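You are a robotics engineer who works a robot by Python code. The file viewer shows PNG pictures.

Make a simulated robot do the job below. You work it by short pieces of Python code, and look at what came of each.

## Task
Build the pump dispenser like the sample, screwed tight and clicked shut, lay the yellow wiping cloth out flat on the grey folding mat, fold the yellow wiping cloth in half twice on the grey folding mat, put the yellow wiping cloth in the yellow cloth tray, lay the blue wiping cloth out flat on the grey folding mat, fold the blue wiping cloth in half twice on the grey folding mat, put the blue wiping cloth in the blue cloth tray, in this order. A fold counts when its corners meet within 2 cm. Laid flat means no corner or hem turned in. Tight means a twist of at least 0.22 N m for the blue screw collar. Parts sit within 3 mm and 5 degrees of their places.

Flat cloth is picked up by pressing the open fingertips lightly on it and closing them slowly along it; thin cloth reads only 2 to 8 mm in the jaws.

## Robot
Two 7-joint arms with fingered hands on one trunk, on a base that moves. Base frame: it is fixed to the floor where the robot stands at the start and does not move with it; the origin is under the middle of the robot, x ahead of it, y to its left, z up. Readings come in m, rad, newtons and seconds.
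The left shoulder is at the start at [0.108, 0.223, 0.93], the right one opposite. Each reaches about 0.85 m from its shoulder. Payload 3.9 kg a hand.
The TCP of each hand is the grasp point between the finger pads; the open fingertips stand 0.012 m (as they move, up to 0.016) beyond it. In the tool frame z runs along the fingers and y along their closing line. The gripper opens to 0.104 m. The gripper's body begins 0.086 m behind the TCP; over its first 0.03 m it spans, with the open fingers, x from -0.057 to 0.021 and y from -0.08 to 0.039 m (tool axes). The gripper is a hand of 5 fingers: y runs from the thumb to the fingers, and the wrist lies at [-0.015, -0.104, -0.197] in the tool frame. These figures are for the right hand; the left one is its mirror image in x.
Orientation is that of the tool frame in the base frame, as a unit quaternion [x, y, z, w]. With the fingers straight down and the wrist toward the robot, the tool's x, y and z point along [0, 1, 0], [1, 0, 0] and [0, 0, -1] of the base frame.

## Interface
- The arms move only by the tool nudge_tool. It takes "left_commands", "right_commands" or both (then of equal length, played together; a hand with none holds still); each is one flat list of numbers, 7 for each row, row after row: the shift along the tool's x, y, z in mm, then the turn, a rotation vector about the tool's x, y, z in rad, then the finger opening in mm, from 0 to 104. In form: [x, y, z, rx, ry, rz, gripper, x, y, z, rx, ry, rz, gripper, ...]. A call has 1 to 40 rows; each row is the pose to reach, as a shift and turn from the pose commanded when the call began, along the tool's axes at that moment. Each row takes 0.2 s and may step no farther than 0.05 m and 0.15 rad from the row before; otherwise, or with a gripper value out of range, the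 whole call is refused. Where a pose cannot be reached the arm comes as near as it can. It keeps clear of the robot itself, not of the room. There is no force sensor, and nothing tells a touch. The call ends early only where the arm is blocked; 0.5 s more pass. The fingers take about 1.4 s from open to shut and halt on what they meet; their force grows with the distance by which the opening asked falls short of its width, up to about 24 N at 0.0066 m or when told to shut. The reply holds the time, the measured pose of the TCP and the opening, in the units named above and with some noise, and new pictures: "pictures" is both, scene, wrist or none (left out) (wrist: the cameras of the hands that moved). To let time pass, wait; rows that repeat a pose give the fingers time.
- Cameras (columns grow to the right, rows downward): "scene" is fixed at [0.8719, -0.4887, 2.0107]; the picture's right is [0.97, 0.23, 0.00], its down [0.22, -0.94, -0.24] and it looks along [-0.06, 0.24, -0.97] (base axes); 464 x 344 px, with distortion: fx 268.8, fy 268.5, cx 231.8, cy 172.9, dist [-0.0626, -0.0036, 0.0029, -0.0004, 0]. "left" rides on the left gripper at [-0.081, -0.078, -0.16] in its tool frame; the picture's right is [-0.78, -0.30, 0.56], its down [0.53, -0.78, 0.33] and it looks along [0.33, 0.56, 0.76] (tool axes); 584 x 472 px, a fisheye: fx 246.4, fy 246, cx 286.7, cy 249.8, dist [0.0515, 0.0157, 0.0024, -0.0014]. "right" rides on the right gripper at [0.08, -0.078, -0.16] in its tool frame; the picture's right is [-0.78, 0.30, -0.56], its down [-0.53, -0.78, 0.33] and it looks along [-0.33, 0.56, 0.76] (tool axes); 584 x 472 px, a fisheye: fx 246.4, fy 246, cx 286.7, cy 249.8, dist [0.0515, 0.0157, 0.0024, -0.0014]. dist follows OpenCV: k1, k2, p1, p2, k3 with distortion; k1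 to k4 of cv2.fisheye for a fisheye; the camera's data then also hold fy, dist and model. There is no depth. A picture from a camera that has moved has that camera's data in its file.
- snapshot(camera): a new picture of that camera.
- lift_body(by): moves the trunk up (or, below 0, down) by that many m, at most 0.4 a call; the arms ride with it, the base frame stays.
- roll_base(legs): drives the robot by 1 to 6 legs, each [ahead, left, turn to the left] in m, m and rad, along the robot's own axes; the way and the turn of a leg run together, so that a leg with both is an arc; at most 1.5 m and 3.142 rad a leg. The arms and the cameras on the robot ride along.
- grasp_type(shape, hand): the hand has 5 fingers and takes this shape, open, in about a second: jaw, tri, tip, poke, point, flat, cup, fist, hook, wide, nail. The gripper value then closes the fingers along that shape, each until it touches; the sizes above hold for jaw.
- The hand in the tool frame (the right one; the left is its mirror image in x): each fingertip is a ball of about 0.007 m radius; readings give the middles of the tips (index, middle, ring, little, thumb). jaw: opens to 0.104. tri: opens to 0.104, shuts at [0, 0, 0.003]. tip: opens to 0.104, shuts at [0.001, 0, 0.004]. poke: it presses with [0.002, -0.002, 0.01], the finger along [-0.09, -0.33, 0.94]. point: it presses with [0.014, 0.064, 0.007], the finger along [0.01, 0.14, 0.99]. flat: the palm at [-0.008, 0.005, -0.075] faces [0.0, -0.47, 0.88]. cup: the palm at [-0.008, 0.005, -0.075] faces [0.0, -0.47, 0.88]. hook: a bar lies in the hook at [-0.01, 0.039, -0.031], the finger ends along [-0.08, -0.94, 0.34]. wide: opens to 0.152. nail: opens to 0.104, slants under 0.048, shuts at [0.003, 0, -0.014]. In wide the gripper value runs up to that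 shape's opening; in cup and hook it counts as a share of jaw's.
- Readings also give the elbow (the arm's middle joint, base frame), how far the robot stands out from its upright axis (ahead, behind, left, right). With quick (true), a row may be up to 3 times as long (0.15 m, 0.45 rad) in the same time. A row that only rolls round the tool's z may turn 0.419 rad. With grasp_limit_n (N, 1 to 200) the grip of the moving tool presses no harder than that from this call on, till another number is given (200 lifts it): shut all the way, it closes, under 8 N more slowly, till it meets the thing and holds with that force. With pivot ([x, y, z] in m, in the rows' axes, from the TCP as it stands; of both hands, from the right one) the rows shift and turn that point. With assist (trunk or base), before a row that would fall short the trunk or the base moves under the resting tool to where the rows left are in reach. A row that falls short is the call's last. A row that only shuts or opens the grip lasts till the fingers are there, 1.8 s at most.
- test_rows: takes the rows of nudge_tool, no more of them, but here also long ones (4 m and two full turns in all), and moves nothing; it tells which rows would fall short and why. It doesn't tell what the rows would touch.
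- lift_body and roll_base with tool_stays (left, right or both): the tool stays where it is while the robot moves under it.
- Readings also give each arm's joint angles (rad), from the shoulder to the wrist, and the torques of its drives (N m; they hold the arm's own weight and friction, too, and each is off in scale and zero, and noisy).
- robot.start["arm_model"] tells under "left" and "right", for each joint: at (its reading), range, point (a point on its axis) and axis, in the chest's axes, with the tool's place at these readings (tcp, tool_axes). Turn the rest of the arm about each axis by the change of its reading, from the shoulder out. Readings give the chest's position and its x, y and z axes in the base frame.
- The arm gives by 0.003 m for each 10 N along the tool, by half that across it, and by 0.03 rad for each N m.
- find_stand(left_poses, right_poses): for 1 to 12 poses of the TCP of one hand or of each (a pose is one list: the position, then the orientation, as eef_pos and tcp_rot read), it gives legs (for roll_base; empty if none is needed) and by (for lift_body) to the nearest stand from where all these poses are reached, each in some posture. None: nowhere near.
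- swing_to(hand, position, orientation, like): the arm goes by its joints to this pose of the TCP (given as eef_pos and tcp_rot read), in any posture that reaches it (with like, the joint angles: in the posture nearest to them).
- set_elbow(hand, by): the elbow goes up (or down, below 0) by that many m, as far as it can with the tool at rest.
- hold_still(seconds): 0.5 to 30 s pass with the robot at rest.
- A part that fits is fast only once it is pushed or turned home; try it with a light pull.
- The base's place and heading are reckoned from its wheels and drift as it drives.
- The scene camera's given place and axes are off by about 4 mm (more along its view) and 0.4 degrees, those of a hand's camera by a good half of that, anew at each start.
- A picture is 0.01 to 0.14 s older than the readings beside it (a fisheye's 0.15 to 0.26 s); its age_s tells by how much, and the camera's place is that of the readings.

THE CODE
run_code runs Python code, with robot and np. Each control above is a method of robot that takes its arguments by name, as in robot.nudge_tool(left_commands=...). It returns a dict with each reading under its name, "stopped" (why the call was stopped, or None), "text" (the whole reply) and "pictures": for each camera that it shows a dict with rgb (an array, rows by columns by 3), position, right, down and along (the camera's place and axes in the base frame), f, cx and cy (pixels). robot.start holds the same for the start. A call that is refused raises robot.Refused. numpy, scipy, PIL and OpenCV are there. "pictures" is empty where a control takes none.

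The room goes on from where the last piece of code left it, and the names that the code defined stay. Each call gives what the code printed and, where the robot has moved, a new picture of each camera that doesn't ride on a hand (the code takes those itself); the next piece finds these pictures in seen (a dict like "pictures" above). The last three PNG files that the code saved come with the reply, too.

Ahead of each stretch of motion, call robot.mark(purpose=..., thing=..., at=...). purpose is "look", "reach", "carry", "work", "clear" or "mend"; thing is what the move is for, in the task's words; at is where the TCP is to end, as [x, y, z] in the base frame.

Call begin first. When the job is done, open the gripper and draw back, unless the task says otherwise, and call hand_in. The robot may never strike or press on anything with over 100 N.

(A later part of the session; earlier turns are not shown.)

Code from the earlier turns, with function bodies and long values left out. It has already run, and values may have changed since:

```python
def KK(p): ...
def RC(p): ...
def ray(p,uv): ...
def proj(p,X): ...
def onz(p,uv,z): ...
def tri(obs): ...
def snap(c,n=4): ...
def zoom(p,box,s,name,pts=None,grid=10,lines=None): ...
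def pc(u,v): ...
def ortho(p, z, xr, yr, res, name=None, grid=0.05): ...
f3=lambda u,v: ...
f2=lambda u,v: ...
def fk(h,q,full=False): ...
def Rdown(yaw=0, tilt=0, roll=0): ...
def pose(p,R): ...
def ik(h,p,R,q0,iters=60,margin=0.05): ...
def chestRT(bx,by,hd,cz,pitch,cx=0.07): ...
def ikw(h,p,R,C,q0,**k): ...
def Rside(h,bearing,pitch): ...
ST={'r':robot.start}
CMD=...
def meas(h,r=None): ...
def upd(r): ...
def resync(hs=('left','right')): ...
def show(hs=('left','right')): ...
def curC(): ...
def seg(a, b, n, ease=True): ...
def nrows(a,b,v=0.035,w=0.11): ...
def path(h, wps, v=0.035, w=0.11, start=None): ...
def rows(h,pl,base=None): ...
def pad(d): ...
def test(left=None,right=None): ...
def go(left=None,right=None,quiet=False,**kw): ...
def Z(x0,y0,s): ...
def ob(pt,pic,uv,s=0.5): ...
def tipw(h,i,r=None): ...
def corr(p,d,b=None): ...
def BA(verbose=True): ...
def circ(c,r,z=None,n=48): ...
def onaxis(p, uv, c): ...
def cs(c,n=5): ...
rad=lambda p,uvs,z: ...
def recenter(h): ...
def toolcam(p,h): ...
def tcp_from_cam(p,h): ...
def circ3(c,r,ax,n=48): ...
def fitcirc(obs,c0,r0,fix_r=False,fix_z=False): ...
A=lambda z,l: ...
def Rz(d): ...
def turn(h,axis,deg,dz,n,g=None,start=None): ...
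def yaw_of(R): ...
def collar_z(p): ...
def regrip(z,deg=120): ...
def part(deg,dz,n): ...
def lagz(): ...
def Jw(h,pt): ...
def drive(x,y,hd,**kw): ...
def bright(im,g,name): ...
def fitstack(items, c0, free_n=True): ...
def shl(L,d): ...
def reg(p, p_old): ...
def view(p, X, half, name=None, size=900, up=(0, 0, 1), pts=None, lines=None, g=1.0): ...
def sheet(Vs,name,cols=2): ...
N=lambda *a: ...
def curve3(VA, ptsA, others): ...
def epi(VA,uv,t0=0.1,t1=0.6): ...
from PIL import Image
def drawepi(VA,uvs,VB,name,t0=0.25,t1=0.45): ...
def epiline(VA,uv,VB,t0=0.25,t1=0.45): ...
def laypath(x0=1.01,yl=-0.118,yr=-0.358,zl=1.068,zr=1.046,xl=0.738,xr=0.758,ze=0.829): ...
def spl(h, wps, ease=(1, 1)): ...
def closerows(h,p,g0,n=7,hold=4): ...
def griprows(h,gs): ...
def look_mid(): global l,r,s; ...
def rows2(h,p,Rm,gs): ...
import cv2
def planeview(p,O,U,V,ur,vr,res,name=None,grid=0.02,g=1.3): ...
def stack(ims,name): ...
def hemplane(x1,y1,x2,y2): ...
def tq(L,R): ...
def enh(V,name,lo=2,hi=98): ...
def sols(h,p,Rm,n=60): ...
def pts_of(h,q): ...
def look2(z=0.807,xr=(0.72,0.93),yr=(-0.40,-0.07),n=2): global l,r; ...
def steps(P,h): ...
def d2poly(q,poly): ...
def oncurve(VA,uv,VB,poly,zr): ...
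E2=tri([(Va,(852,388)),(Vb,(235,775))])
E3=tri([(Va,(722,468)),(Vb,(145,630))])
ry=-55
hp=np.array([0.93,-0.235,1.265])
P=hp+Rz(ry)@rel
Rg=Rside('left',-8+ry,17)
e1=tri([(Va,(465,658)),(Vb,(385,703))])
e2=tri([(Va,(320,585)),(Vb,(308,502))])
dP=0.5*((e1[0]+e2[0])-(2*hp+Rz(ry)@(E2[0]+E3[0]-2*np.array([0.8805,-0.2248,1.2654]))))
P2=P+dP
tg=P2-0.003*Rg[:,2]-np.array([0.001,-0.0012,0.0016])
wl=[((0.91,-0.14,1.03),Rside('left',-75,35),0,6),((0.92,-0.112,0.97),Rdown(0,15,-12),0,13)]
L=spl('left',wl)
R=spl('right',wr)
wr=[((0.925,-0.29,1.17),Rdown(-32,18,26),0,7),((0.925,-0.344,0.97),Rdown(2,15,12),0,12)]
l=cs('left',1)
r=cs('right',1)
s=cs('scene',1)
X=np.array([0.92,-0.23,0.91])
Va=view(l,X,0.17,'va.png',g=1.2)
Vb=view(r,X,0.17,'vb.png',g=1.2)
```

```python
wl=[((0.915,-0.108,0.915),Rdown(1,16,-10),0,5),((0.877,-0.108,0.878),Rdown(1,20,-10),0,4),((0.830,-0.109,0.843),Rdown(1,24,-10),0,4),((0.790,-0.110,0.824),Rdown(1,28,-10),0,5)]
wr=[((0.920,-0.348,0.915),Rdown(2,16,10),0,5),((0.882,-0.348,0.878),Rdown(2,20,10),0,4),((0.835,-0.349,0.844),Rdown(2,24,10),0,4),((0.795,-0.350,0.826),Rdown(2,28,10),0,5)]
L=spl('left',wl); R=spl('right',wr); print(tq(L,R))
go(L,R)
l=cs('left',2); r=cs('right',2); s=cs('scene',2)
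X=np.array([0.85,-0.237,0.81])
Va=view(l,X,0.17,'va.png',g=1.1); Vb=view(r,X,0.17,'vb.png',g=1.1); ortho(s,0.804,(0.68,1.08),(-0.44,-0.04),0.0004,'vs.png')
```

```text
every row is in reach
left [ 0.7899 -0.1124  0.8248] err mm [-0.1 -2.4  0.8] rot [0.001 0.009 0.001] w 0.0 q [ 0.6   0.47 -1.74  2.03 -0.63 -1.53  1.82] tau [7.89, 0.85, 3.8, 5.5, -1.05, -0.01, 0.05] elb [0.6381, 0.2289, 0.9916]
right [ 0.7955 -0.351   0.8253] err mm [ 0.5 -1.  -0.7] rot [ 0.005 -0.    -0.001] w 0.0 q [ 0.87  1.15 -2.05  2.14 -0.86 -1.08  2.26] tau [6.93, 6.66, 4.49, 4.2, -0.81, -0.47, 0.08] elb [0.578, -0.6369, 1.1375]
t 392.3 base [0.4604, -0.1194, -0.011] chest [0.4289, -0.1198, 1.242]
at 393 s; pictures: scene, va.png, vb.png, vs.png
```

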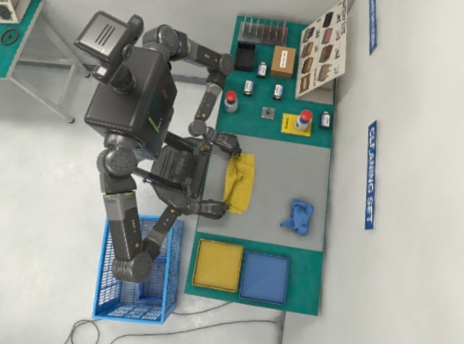

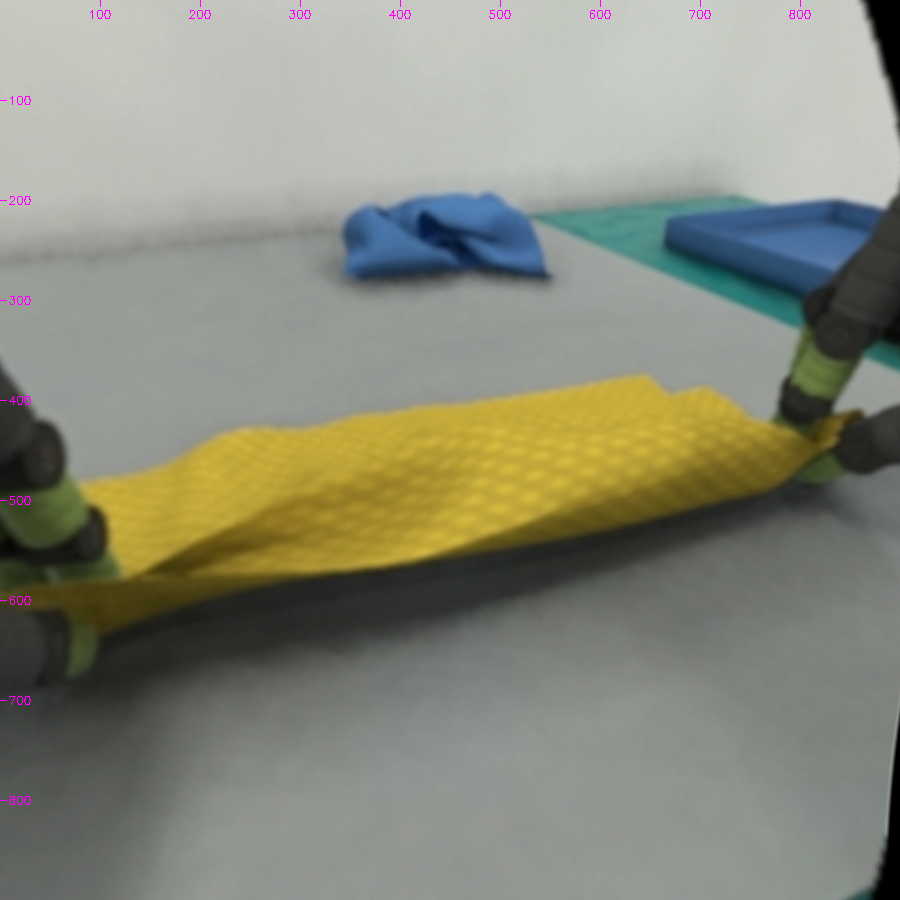

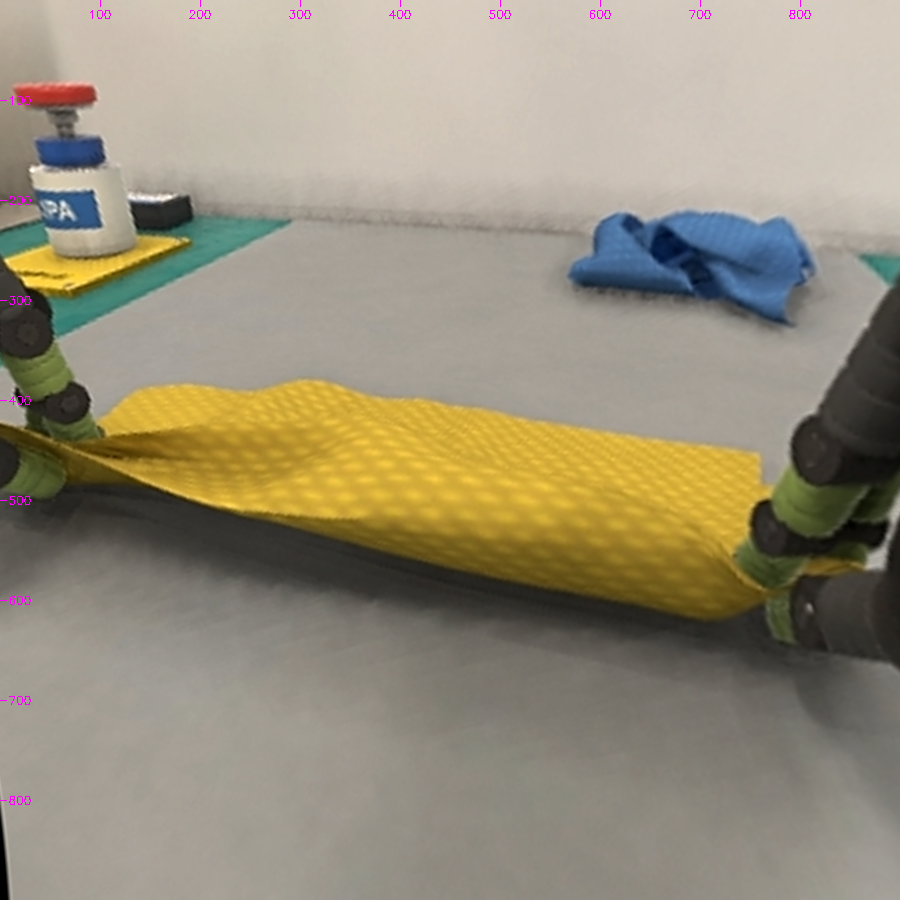

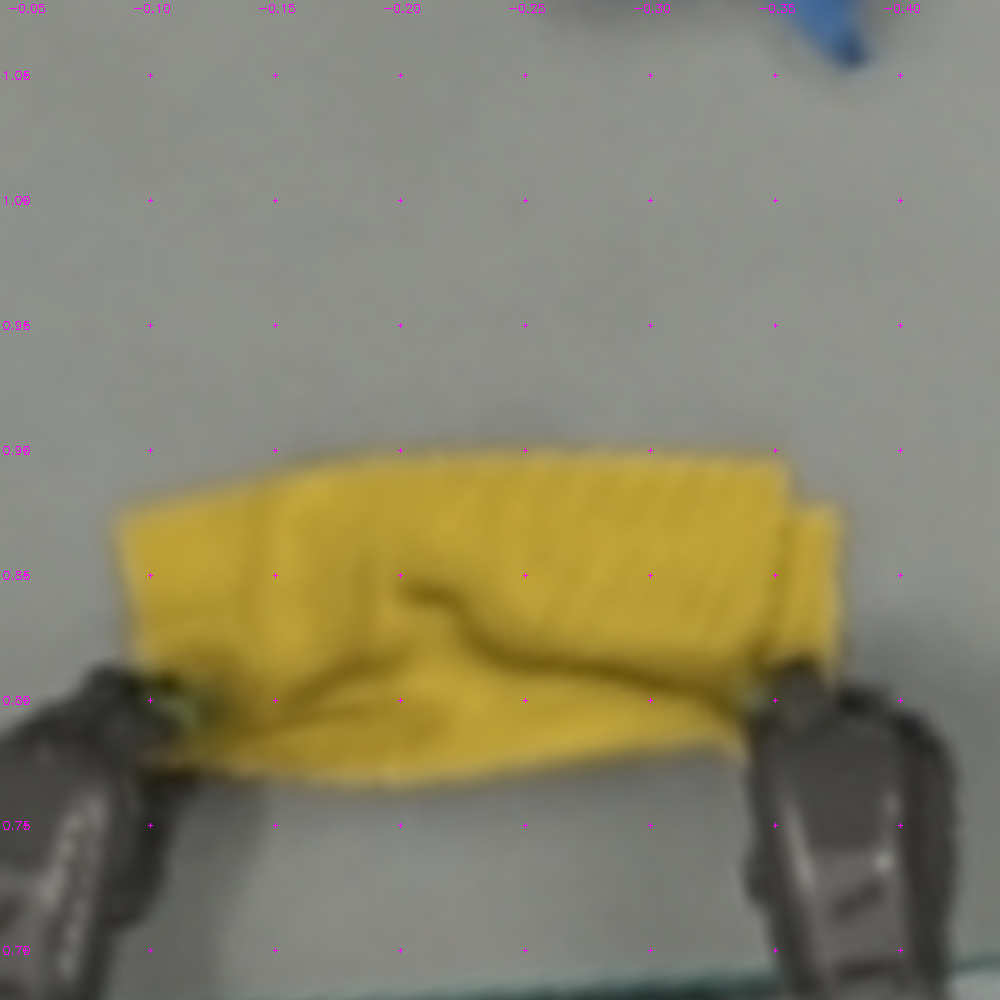

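```python
show()
```

```text
left [ 0.7899 -0.1124  0.8248] err mm [-0.1 -2.4  0.8] rot [0.001 0.009 0.001] w 0.0 q [ 0.6   0.47 -1.74  2.03 -0.63 -1.53  1.82] tau [7.89, 0.85, 3.8, 5.5, -1.05, -0.01, 0.05] elb [0.6381, 0.2289, 0.9916]
right [ 0.7955 -0.351   0.8253] err mm [ 0.5 -1.  -0.7] rot [ 0.005 -0.    -0.001] w 0.0 q [ 0.87  1.15 -2.05  2.14 -0.86 -1.08  2.26] tau [6.93, 6.66, 4.49, 4.2, -0.81, -0.47, 0.08] elb [0.578, -0.6369, 1.1375]
t 392.3 base [0.4604, -0.1194, -0.011] chest [0.4289, -0.1198, 1.242]
at 393 s; pictures: none, as the robot has not moved
```

```python
s=cs('scene',6)
ortho(s,0.805,(0.62,1.28),(-0.75,0.2),0.0008,'va.png',grid=0.05)
l=cs('left',3); r=cs('right',3)
Image.fromarray(np.hstack([l['rgb'],r['rgb']])).resize((1752,708),Image.BICUBIC).save('vb.png')
a=ortho(l,0.807,(0.72,0.95),(-0.42,-0.05),0.0004,None,grid=0.02)
b=ortho(r,0.807,(0.72,0.95),(-0.42,-0.05),0.0004,None,grid=0.02)
Image.fromarray(np.vstack([a,b])).save('vc.png')
```

```text
at 393 s; pictures: va.png, vb.png, vc.png
```

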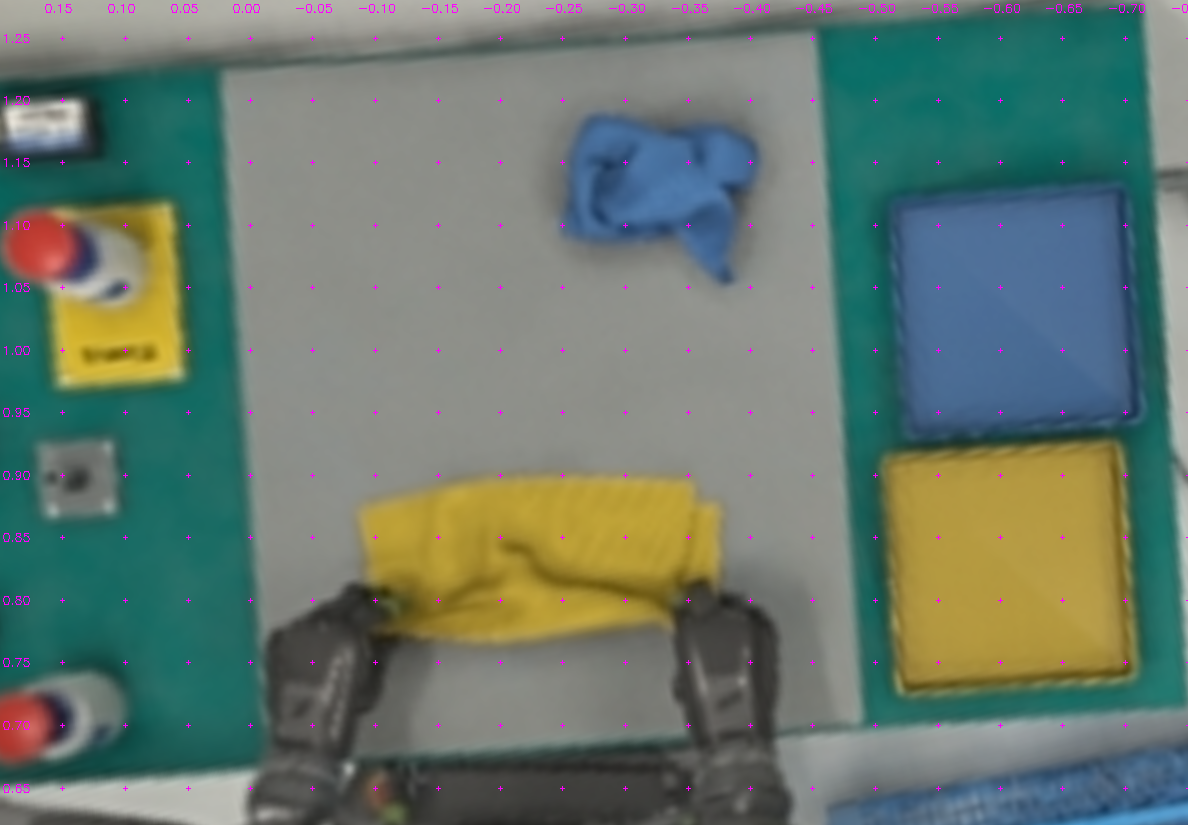

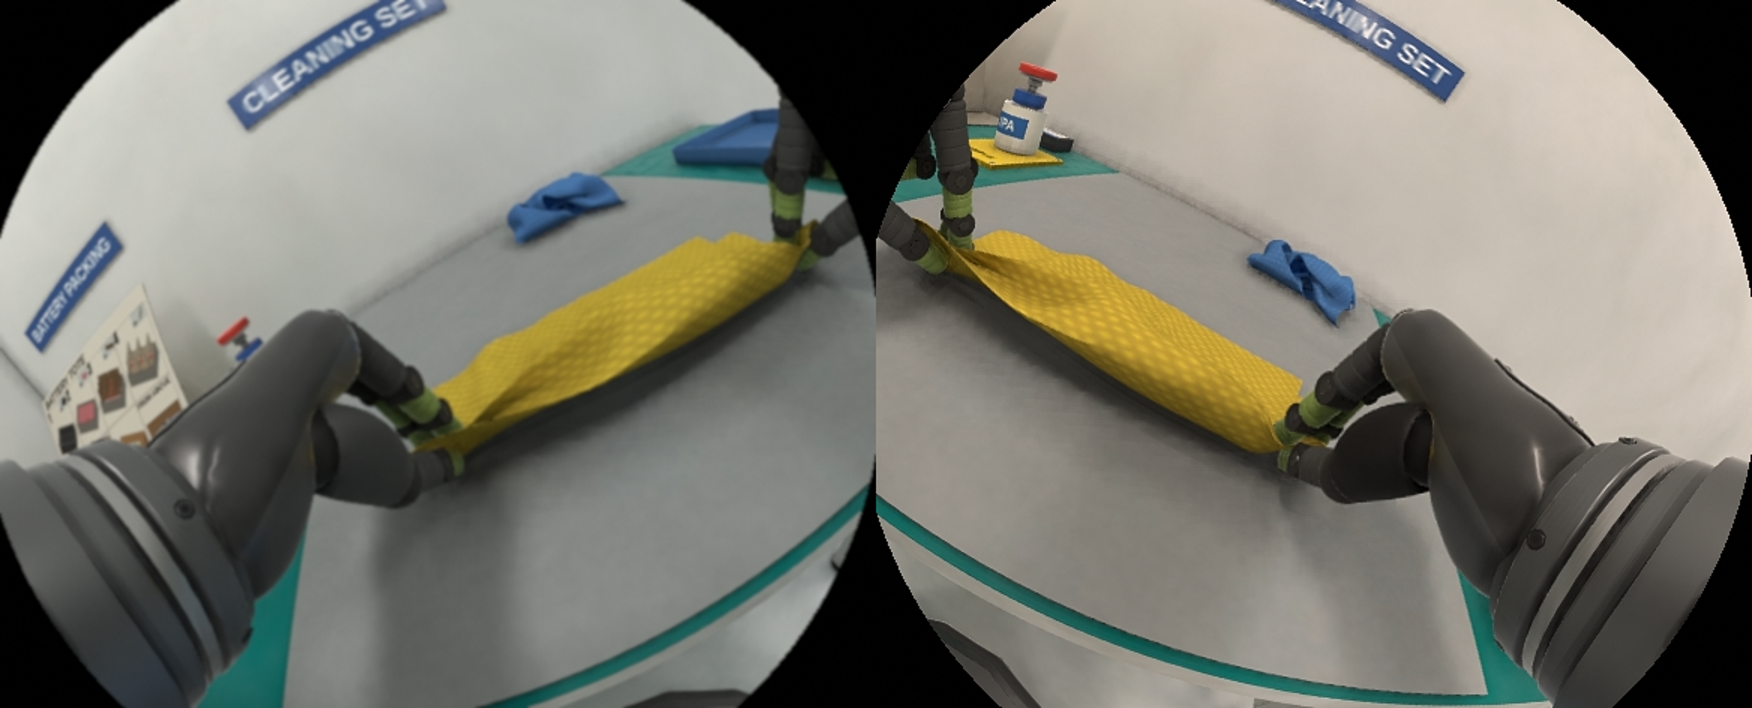

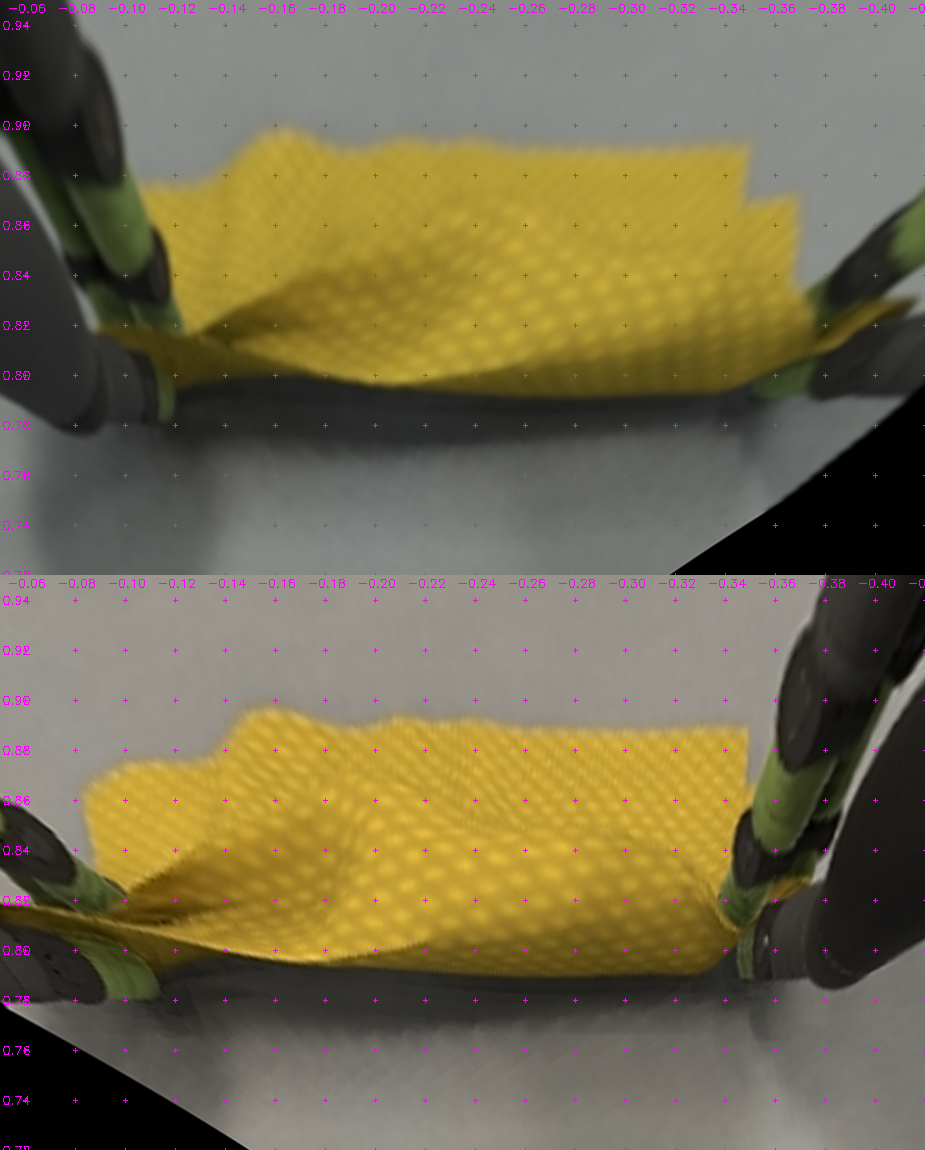

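```python
robot.mark(purpose='clear',thing='yellow wiping cloth',at=[0.80,-0.10,0.875])
pL=np.array(CMD['left'][0]);pR=np.array(CMD['right'][0])
L=griprows('left',[30]);Rr=griprows('right',[30])
c0={h:list(CMD[h]) for h in CMD}
CMD['left'][2]=30;CMD['right'][2]=30
L+=spl('left',[(pL+[-0.02,0.035,0.005],None,30,4),(pL+[-0.015,0.04,0.04],Rdown(1,15,-5),50,3),([0.80,-0.095,0.875],Rdown(1,0,0),70,4)])
Rr+=spl('right',[(pR+[-0.02,-0.035,0.005],None,30,4),(pR+[-0.015,-0.04,0.04],Rdown(2,15,5),50,3),([0.80,-0.365,0.875],Rdown(2,0,0),70,4)])
for h in c0: CMD[h]=c0[h]
print(steps(L,'left'),steps(Rr,'right'));t=tq(L,Rr);print(t)
```

```text
(np.float64(0.015526129275690111), 0.0810096542936872) (np.float64(0.015680018665410748), 0.0810096542936872)
every row is in reach
at 393 s; pictures: scene
```

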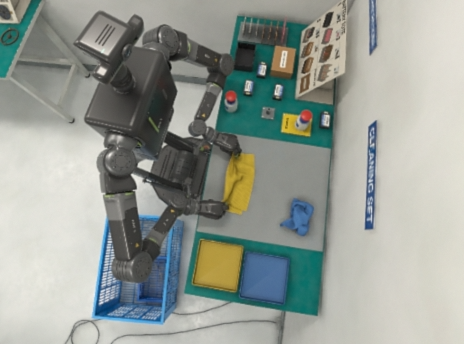

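```python
go(L,Rr)
s=cs('scene',6); l=cs('left',3); r=cs('right',3)
ortho(s,0.805,(0.70,0.96),(-0.43,-0.04),0.0004,'va.png',grid=0.02)
a=ortho(l,0.805,(0.73,0.93),(-0.41,-0.06),0.0003,'vb.png',grid=0.02)
b=ortho(r,0.805,(0.73,0.93),(-0.41,-0.06),0.0003,'vc.png',grid=0.02)
```

```text
left [ 0.8011 -0.0974  0.8767] err mm [ 1.1 -2.4  1.7] rot [-0.003 -0.     0.002] w 0.0687 q [ 0.77  0.42 -1.42  2.14  0.18 -1.75  1.48] tau [10.35, 0.24, 4.59, 4.82, -0.82, 0.29, 0.16] elb [0.6877, 0.2162, 1.0266]
right [ 0.7992 -0.3656  0.8748] err mm [-0.8 -0.6 -0.2] rot [ 0.    -0.006 -0.001] w 0.0684 q [ 1.29  1.19 -1.98  2.32  0.28 -1.06  1.56] tau [8.45, 3.71, 5.6, 3.07, -0.68, 0.11, 0.13] elb [0.5988, -0.6432, 1.1985]
t 396.2 base [0.4604, -0.1194, -0.011] chest [0.4301, -0.1213, 1.2449]
at 396 s; pictures: scene, va.png, vb.png, vc.png
```

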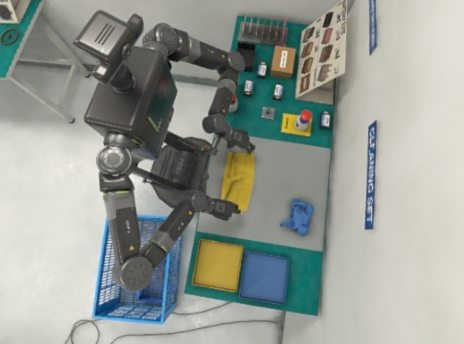

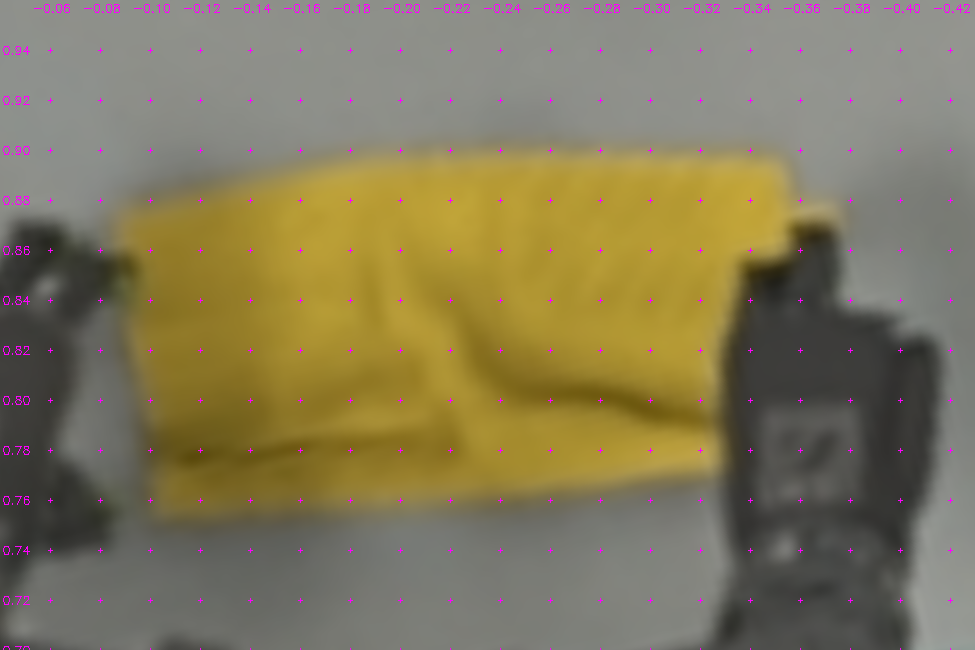

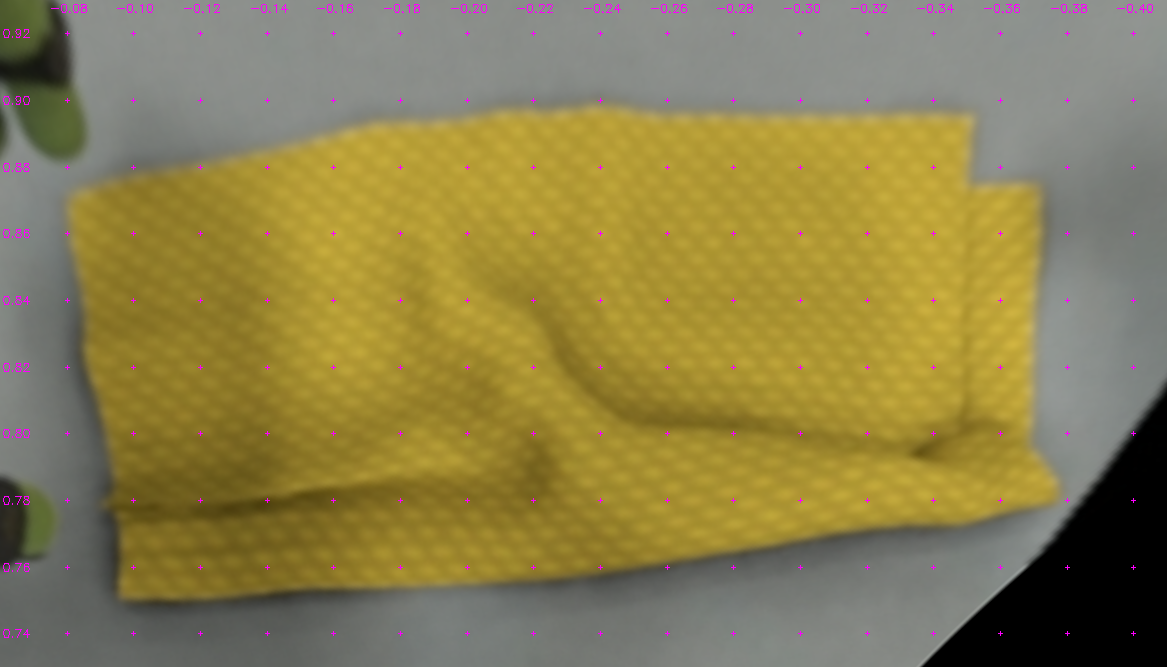

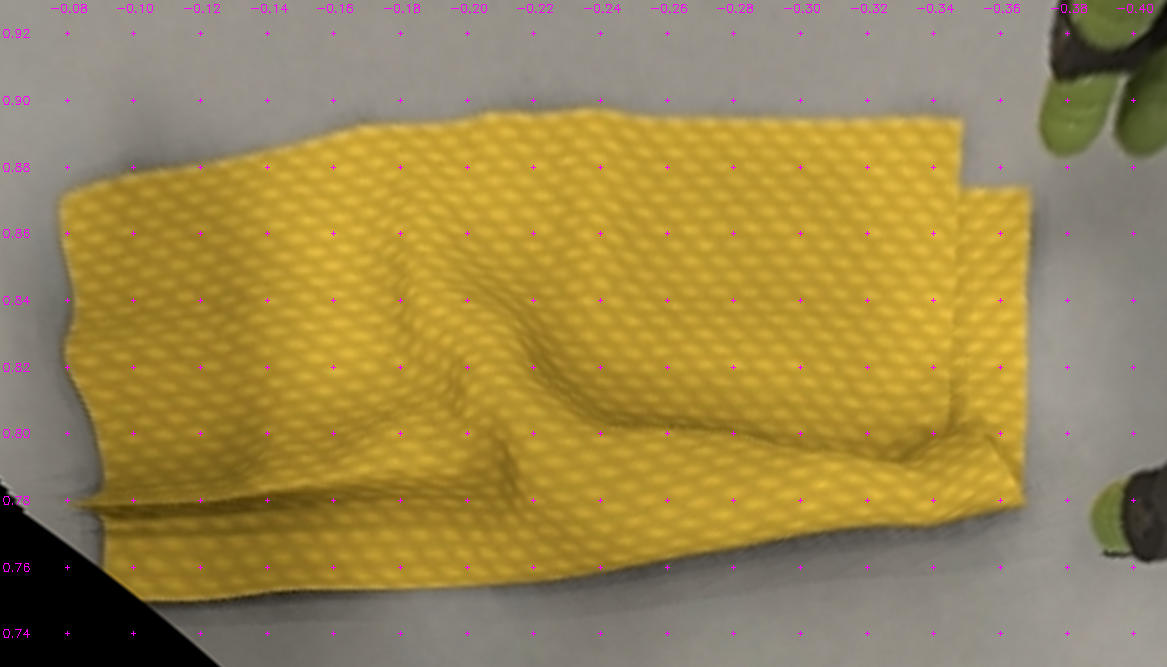

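```python
V1=view(r,[0.795,-0.35,0.81],0.05,size=700,g=1.15);V2=view(l,[0.795,-0.35,0.81],0.05,size=700,g=1.3)
V3=view(l,[0.78,-0.10,0.81],0.05,size=700,g=1.5);V4=view(r,[0.78,-0.10,0.81],0.05,size=700,g=1.3)
sheet([V1,V2,V3,V4],'va.png')
```

```text
at 396 s; pictures: va.png
```

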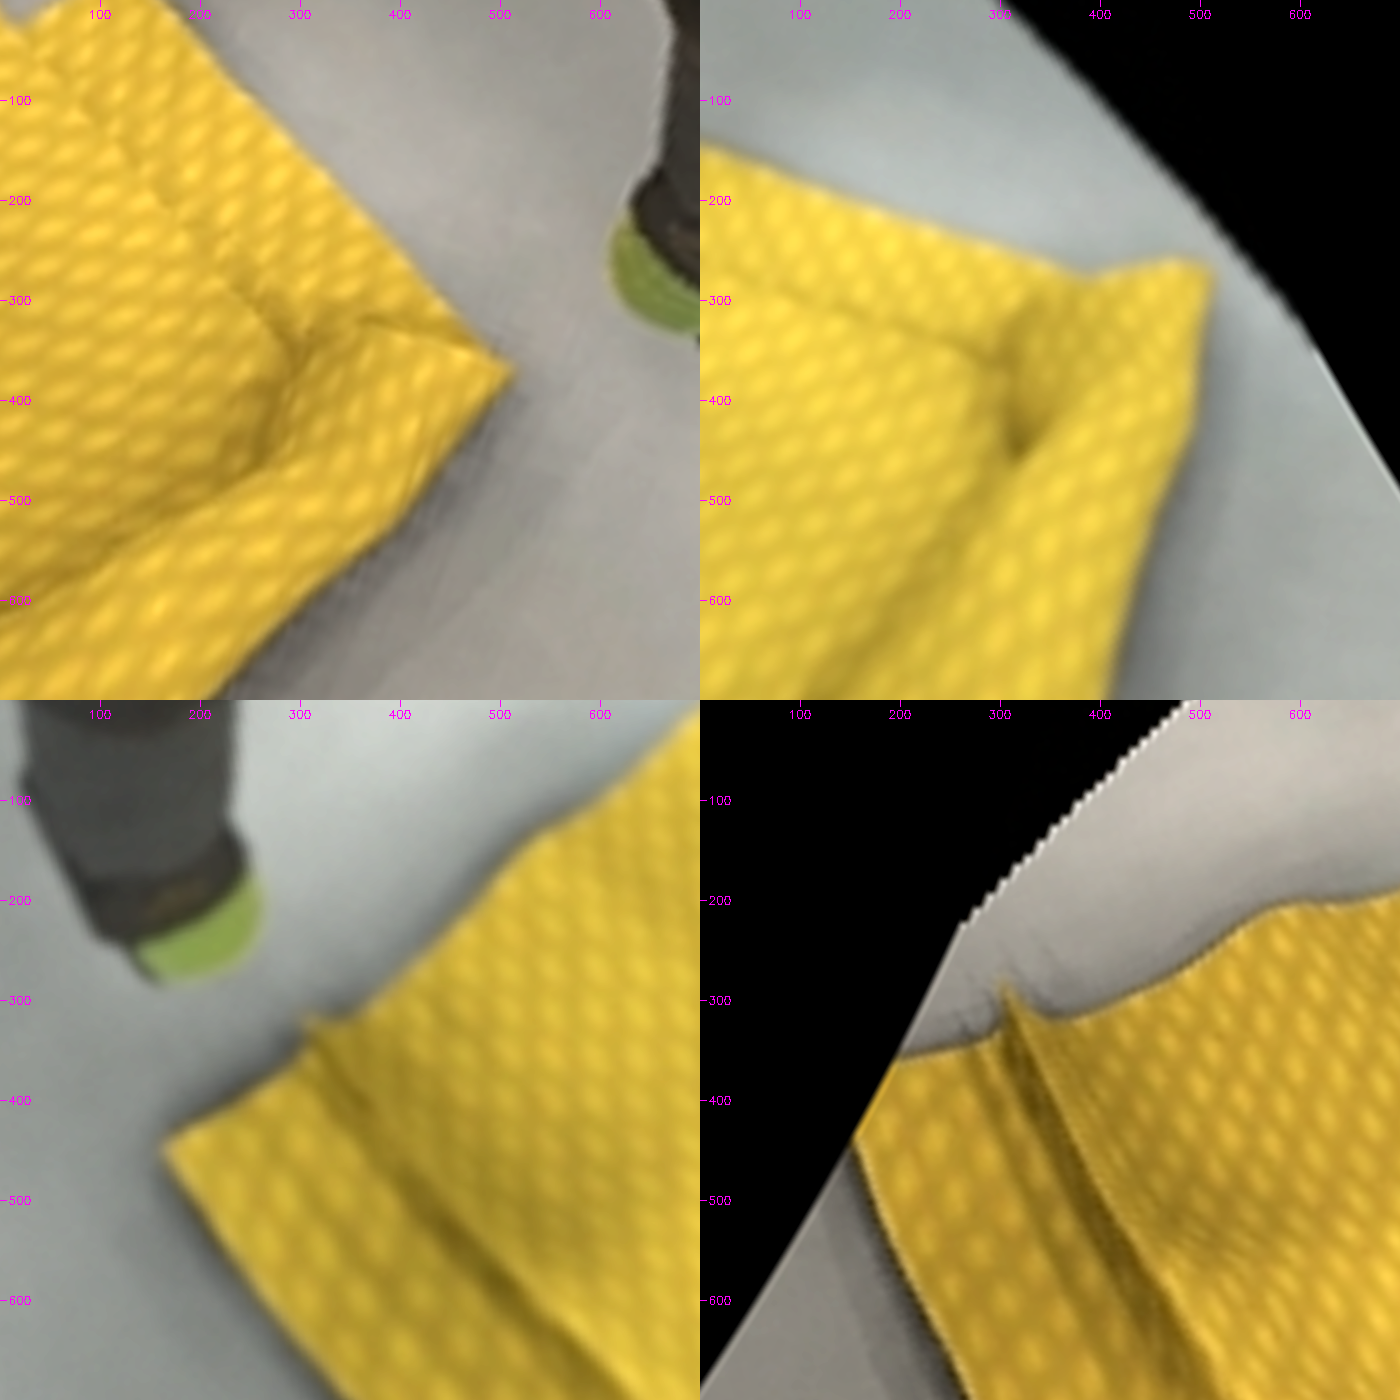

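```python
print('R tip',tri([(V1,(512,375)),(V2,(515,268))]))
for uv in [(385,278),(340,292),(310,330)]:
    print(uv,tri([(V1,(365,320)),(V2,uv)]))
print('valley',tri([(V1,(290,350)),(V2,(305,360))]), tri([(V1,(262,468)),(V2,(320,455))]))
print('L tip',tri([(V3,(163,447)),(V4,(153,437))]))
print('L pleat',tri([(V3,(305,318)),(V4,(305,282))]))
print('L valley',tri([(V3,(350,322)),(V4,(360,320))]),tri([(V3,(285,370)),(V4,(275,345))]))
# heights by photo-consistency between both hand cams
def hmap(l,r,xr,yr,zs,res=0.001,win=9):
    C=[]
    for z in zs:
        a=ortho(l,z,xr,yr,res,None,0).astype(np.float32)[...,:2].mean(2);b=ortho(r,z,xr,yr,res,None,0).astype(np.float32)[...,:2].mean(2)
        a=cv2.GaussianBlur(a,(0,0),0.8)-cv2.GaussianBlur(a,(0,0),5);b=cv2.GaussianBlur(b,(0,0),0.8)-cv2.GaussianBlur(b,(0,0),5)
        g=lambda q:cv2.GaussianBlur(q,(0,0),win/2)
        C.append(g(a*b)/np.sqrt(g(a*a)*g(b*b)+1e-3))
    C=np.array(C);return np.array(zs)[C.argmax(0)],C.max(0)
zs=np.arange(0.799,0.835,0.0005)
H,Cc=hmap(l,r,(0.73,0.93),(-0.41,-0.06),zs)
im=cv2.applyColorMap(np.clip((H-0.799)/0.036*255,0,255).astype(np.uint8),cv2.COLORMAP_JET)[...,::-1].copy();im[Cc<0.4]//=4
Image.fromarray(im).resize((1167,667),Image.NEAREST).save('va.png')
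```

```text
R tip (array([ 0.7736, -0.3592,  0.8264]), [array([-3.4, -4.7]), array([4.9, 2.7])])
(385, 278) (array([ 0.7898, -0.3485,  0.8298]), [array([2.1, 3.2]), array([-3.1, -2. ])])
(340, 292) (array([ 0.7959, -0.3523,  0.8185]), [array([-6.8, -9.4]), array([9.9, 5.9])])
(310, 330) (array([ 0.8026, -0.3579,  0.8006]), [array([ -8.2, -11.2]), array([12.1,  7. ])])
valley (array([ 0.7987, -0.3422,  0.8151]), [array([0.3, 0.4]), array([-0.4, -0.3])]) (array([ 0.7896, -0.3285,  0.8136]), [array([-5.4, -7.5]), array([8.1, 4.7])])
L tip (array([ 0.7522, -0.0901,  0.7891]), [array([-0.8,  0.5]), array([ 0.9, -0.2])])
L pleat (array([ 0.7743, -0.0974,  0.8236]), [array([-0.3,  0.2]), array([ 0.3, -0.1])])
L valley (array([ 0.7821, -0.0974,  0.8128]), [array([ 1.8, -1.1]), array([-2. ,  0.7])]) (array([ 0.7696, -0.0986,  0.8135]), [array([-1.9,  1.2]), array([ 2.1, -0.6])])
at 396 s; pictures: va.png
```

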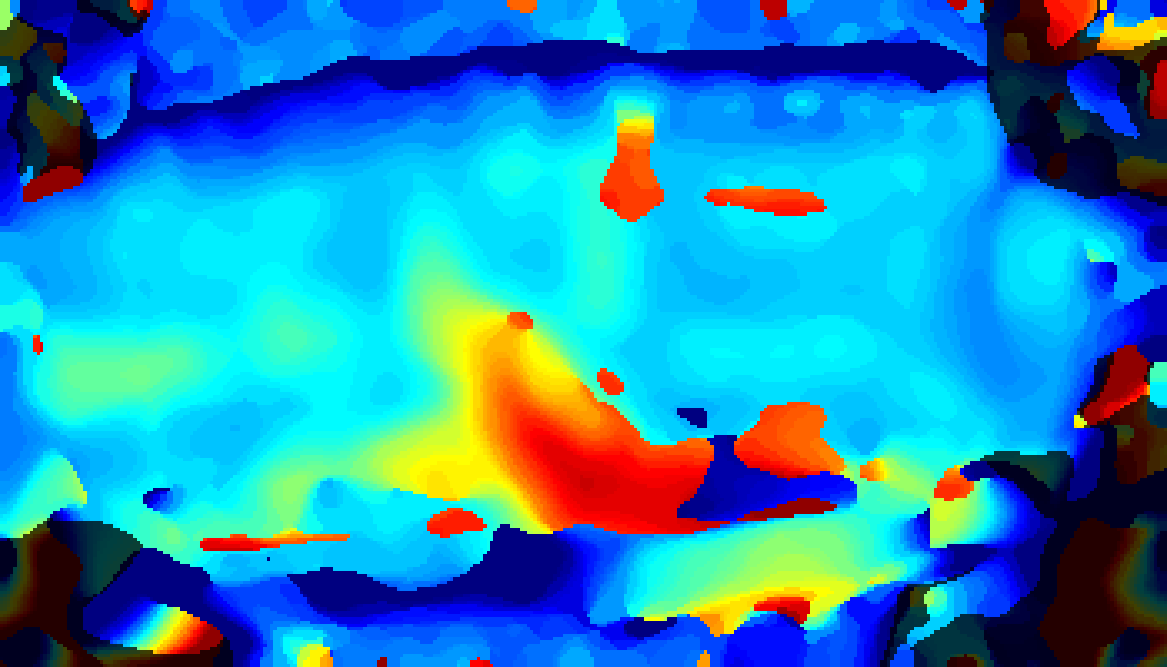

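```python
print(ST['r']['left_fingertips'],ST['r']['right_fingertips'])
for h,yaw,pts in (('left',-88,[(0.81,-0.155,0.83),(0.74,-0.155,0.812),(0.86,-0.16,0.812),(0.75,-0.235,0.812),(0.75,-0.235,0.95)]),('right',92,[(0.82,-0.31,0.83),(0.74,-0.31,0.812),(0.87,-0.31,0.812),(0.87,-0.235,0.812),(0.87,-0.235,0.95)])):
    P=spl(h,[(pts[0],Rdown(yaw),80,12)]+[(p,None,None,4) for p in pts[1:]])
    print(h);test(**{h:P})
```

```text
[[-0.0093, 0.0421, 0.0041], [0.0082, 0.0416, 0.0046], [0.0252, -0.0066, -0.0565], [0.0373, -0.0079, -0.0626], [-0.0004, -0.043, 0.0033]] [[0.0076, 0.0423, 0.0037], [-0.0079, 0.0419, 0.0051], [-0.0245, -0.0079, -0.0566], [-0.0365, -0.0086, -0.0614], [-0.0008, -0.0433, 0.0035]]
left
every row is in reach
left fingertips at the last pose, as now bent (base frame): [[0.743, -0.281, 0.948], [0.76, -0.28, 0.948], [0.775, -0.23, 1.008], [0.787, -0.229, 1.014], [0.749, -0.195, 0.949]]
right
every row is in reach
right fingertips at the last pose, as now bent (base frame): [[0.861, -0.193, 0.946], [0.877, -0.193, 0.946], [0.895, -0.241, 1.006], [0.907, -0.242, 1.012], [0.873, -0.278, 0.947]]
at 396 s; pictures: scene
```

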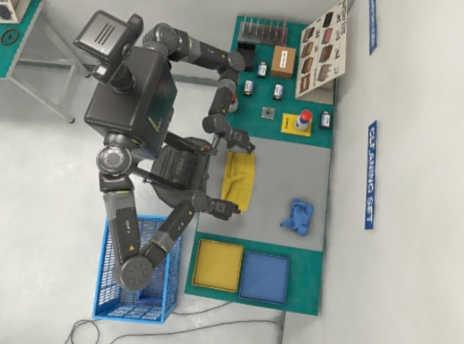

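```python
robot.mark(purpose='mend',thing='yellow wiping cloth',at=[0.738,-0.30,0.812])
L=spl('left',[([0.775,-0.14,0.865],Rdown(-70),80,9),([0.7645,-0.152,0.842],Rdown(-85),80,4),([0.7645,-0.152,0.828],None,80,5)])
Rr=spl('right',[([0.82,-0.315,0.862],Rdown(75),66,9),([0.822,-0.297,0.826],Rdown(90),66,4),([0.812,-0.297,0.8205],None,66,1),([0.762,-0.299,0.820],None,66,4)])
print(steps(L,'left'),steps(Rr,'right'));t=tq(L,Rr);print(t)
if t.startswith('every'):
    go(L,Rr)
    look2(0.806,(0.70,0.92),(-0.41,-0.06))
    s=cs('scene',4);ortho(s,0.805,(0.68,0.96),(-0.43,-0.04),0.0005,'vc.png',grid=0.02)
```

```text
(np.float64(0.008391681685486145), 0.13768708543510846) (np.float64(0.015161550542331741), 0.14156559488398474)
every row is in reach
left [ 0.7637 -0.1563  0.8313] err mm [-0.8 -4.3  3.3] rot [-0.002  0.002  0.003] w 0.0788 q [ 1.12  0.5  -1.77  1.91  1.   -0.68  0.06] tau [12.03, 0.44, 6.53, 4.03, -0.1, 0.81, 0.16] elb [0.7368, 0.239, 1.1095]
right [ 0.7621 -0.2978  0.8193] err mm [ 0.1  1.2 -0.7] rot [0.002 0.004 0.002] w 0.0664 q [ 1.36  1.01 -2.09  1.95  1.79 -0.47 -0.99] tau [10.72, 2.72, 5.71, 2.67, 0.32, 0.52, 0.1] elb [0.6465, -0.6127, 1.1919]
t 400.9 base [0.4604, -0.1194, -0.011] chest [0.4303, -0.1211, 1.2439]
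left [[0.7595, -0.2035, 0.8267], [0.7766, -0.2027, 0.8274], [0.7598, -0.1083, 0.8283]]
right [[0.754, -0.2578, 0.815], [0.7704, -0.257, 0.8145], [0.7631, -0.34, 0.8162]]
at 401 s; pictures: scene, va.png, vb.png, vc.png
```

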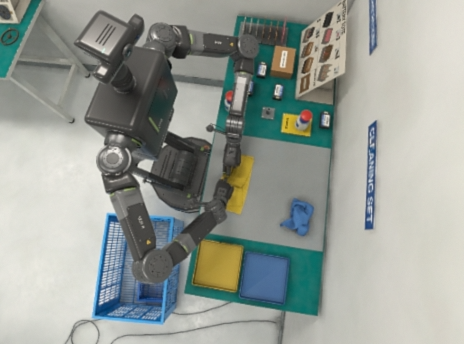

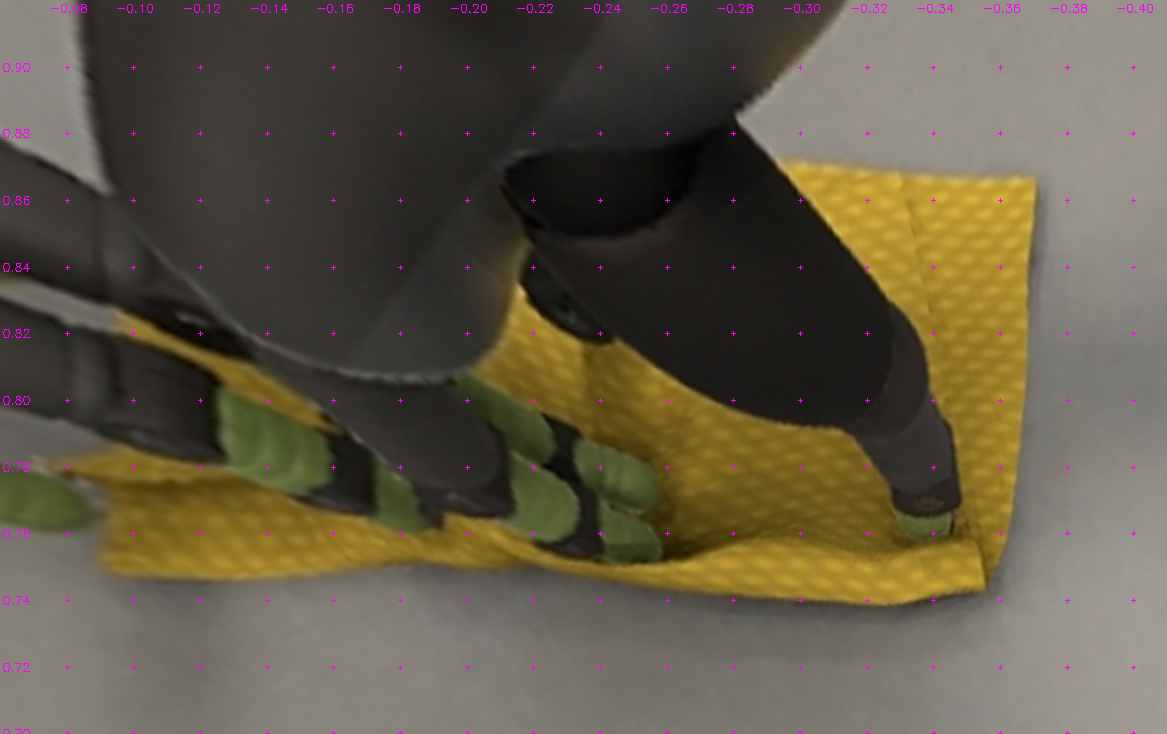

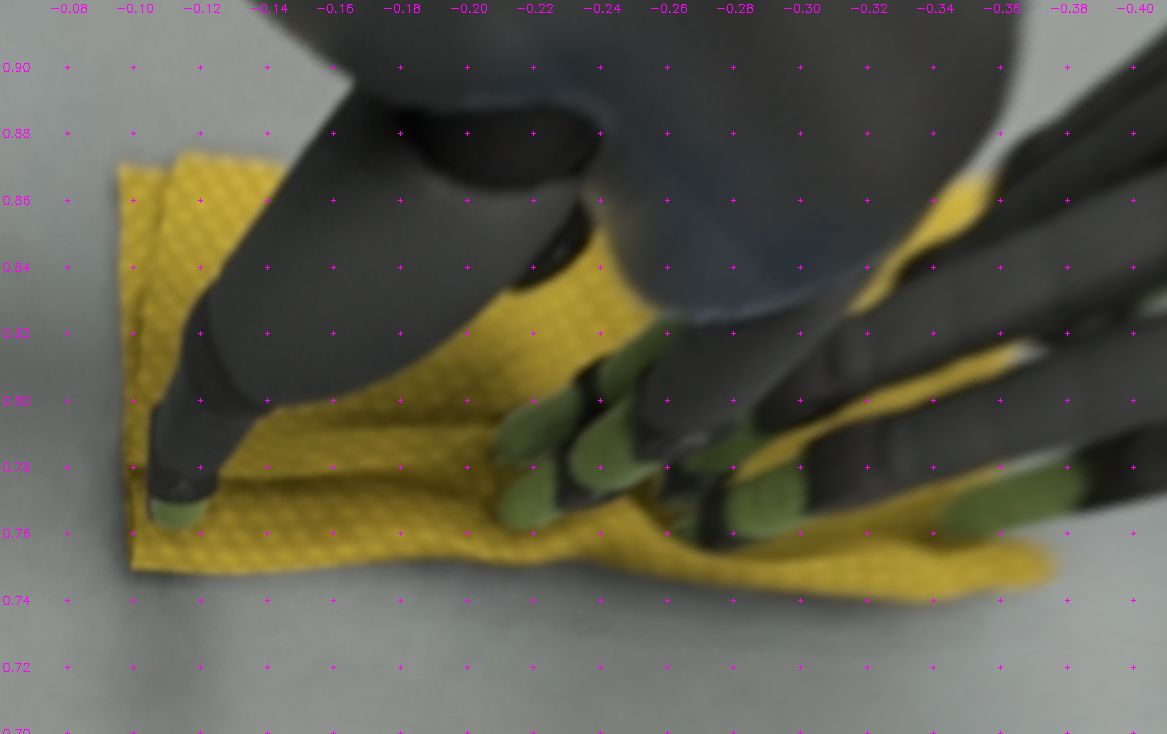

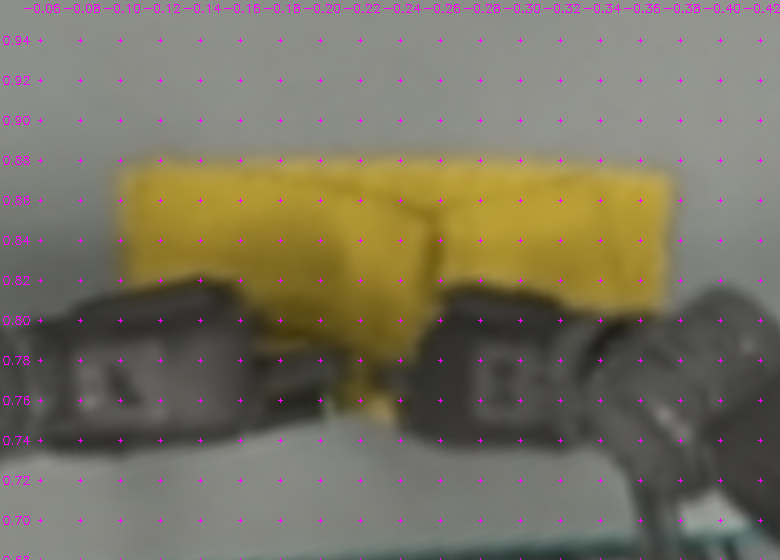

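```python
L=spl('left',[([0.7655,-0.150,0.8105],None,80,3),([0.745,-0.150,0.8105],None,80,4)])
Rr=spl('right',[([0.756,-0.300,0.8135],None,66,3),([0.738,-0.303,0.8135],None,66,4)])
go(L,Rr)
look2(0.806,(0.70,0.92),(-0.41,-0.06))
s=cs('scene',4);ortho(s,0.805,(0.68,0.96),(-0.43,-0.04),0.0005,'vc.png',grid=0.02)
```

```text
left [ 0.7456 -0.1552  0.8155] err mm [ 0.6 -5.2  5. ] rot [-0.008 -0.002  0.009] w 0.0801 q [ 1.07  0.51 -1.78  1.94  0.89 -0.68  0.13] tau [10.07, 0.23, 4.27, 3.7, 0.18, 0.46, 0.06] elb [0.7291, 0.2449, 1.0934]
right [ 0.7388 -0.3015  0.8157] err mm [0.8 1.5 2.2] rot [ 0.006  0.002 -0.004] w 0.0651 q [ 1.38  1.04 -2.16  2.01  1.72 -0.42 -0.94] tau [8.42, 2.87, 4.44, 2.15, 0.33, 0.01, 0.04] elb [0.6426, -0.6197, 1.1945]
t 402.9 base [0.4604, -0.1194, -0.011] chest [0.4309, -0.1202, 1.2422]
left [[0.7417, -0.2024, 0.8112], [0.7594, -0.2013, 0.812], [0.7414, -0.1072, 0.8122]]
right [[0.731, -0.2614, 0.8116], [0.748, -0.2614, 0.8117], [0.7376, -0.3428, 0.8123]]
at 403 s; pictures: scene, va.png, vb.png, vc.png
```

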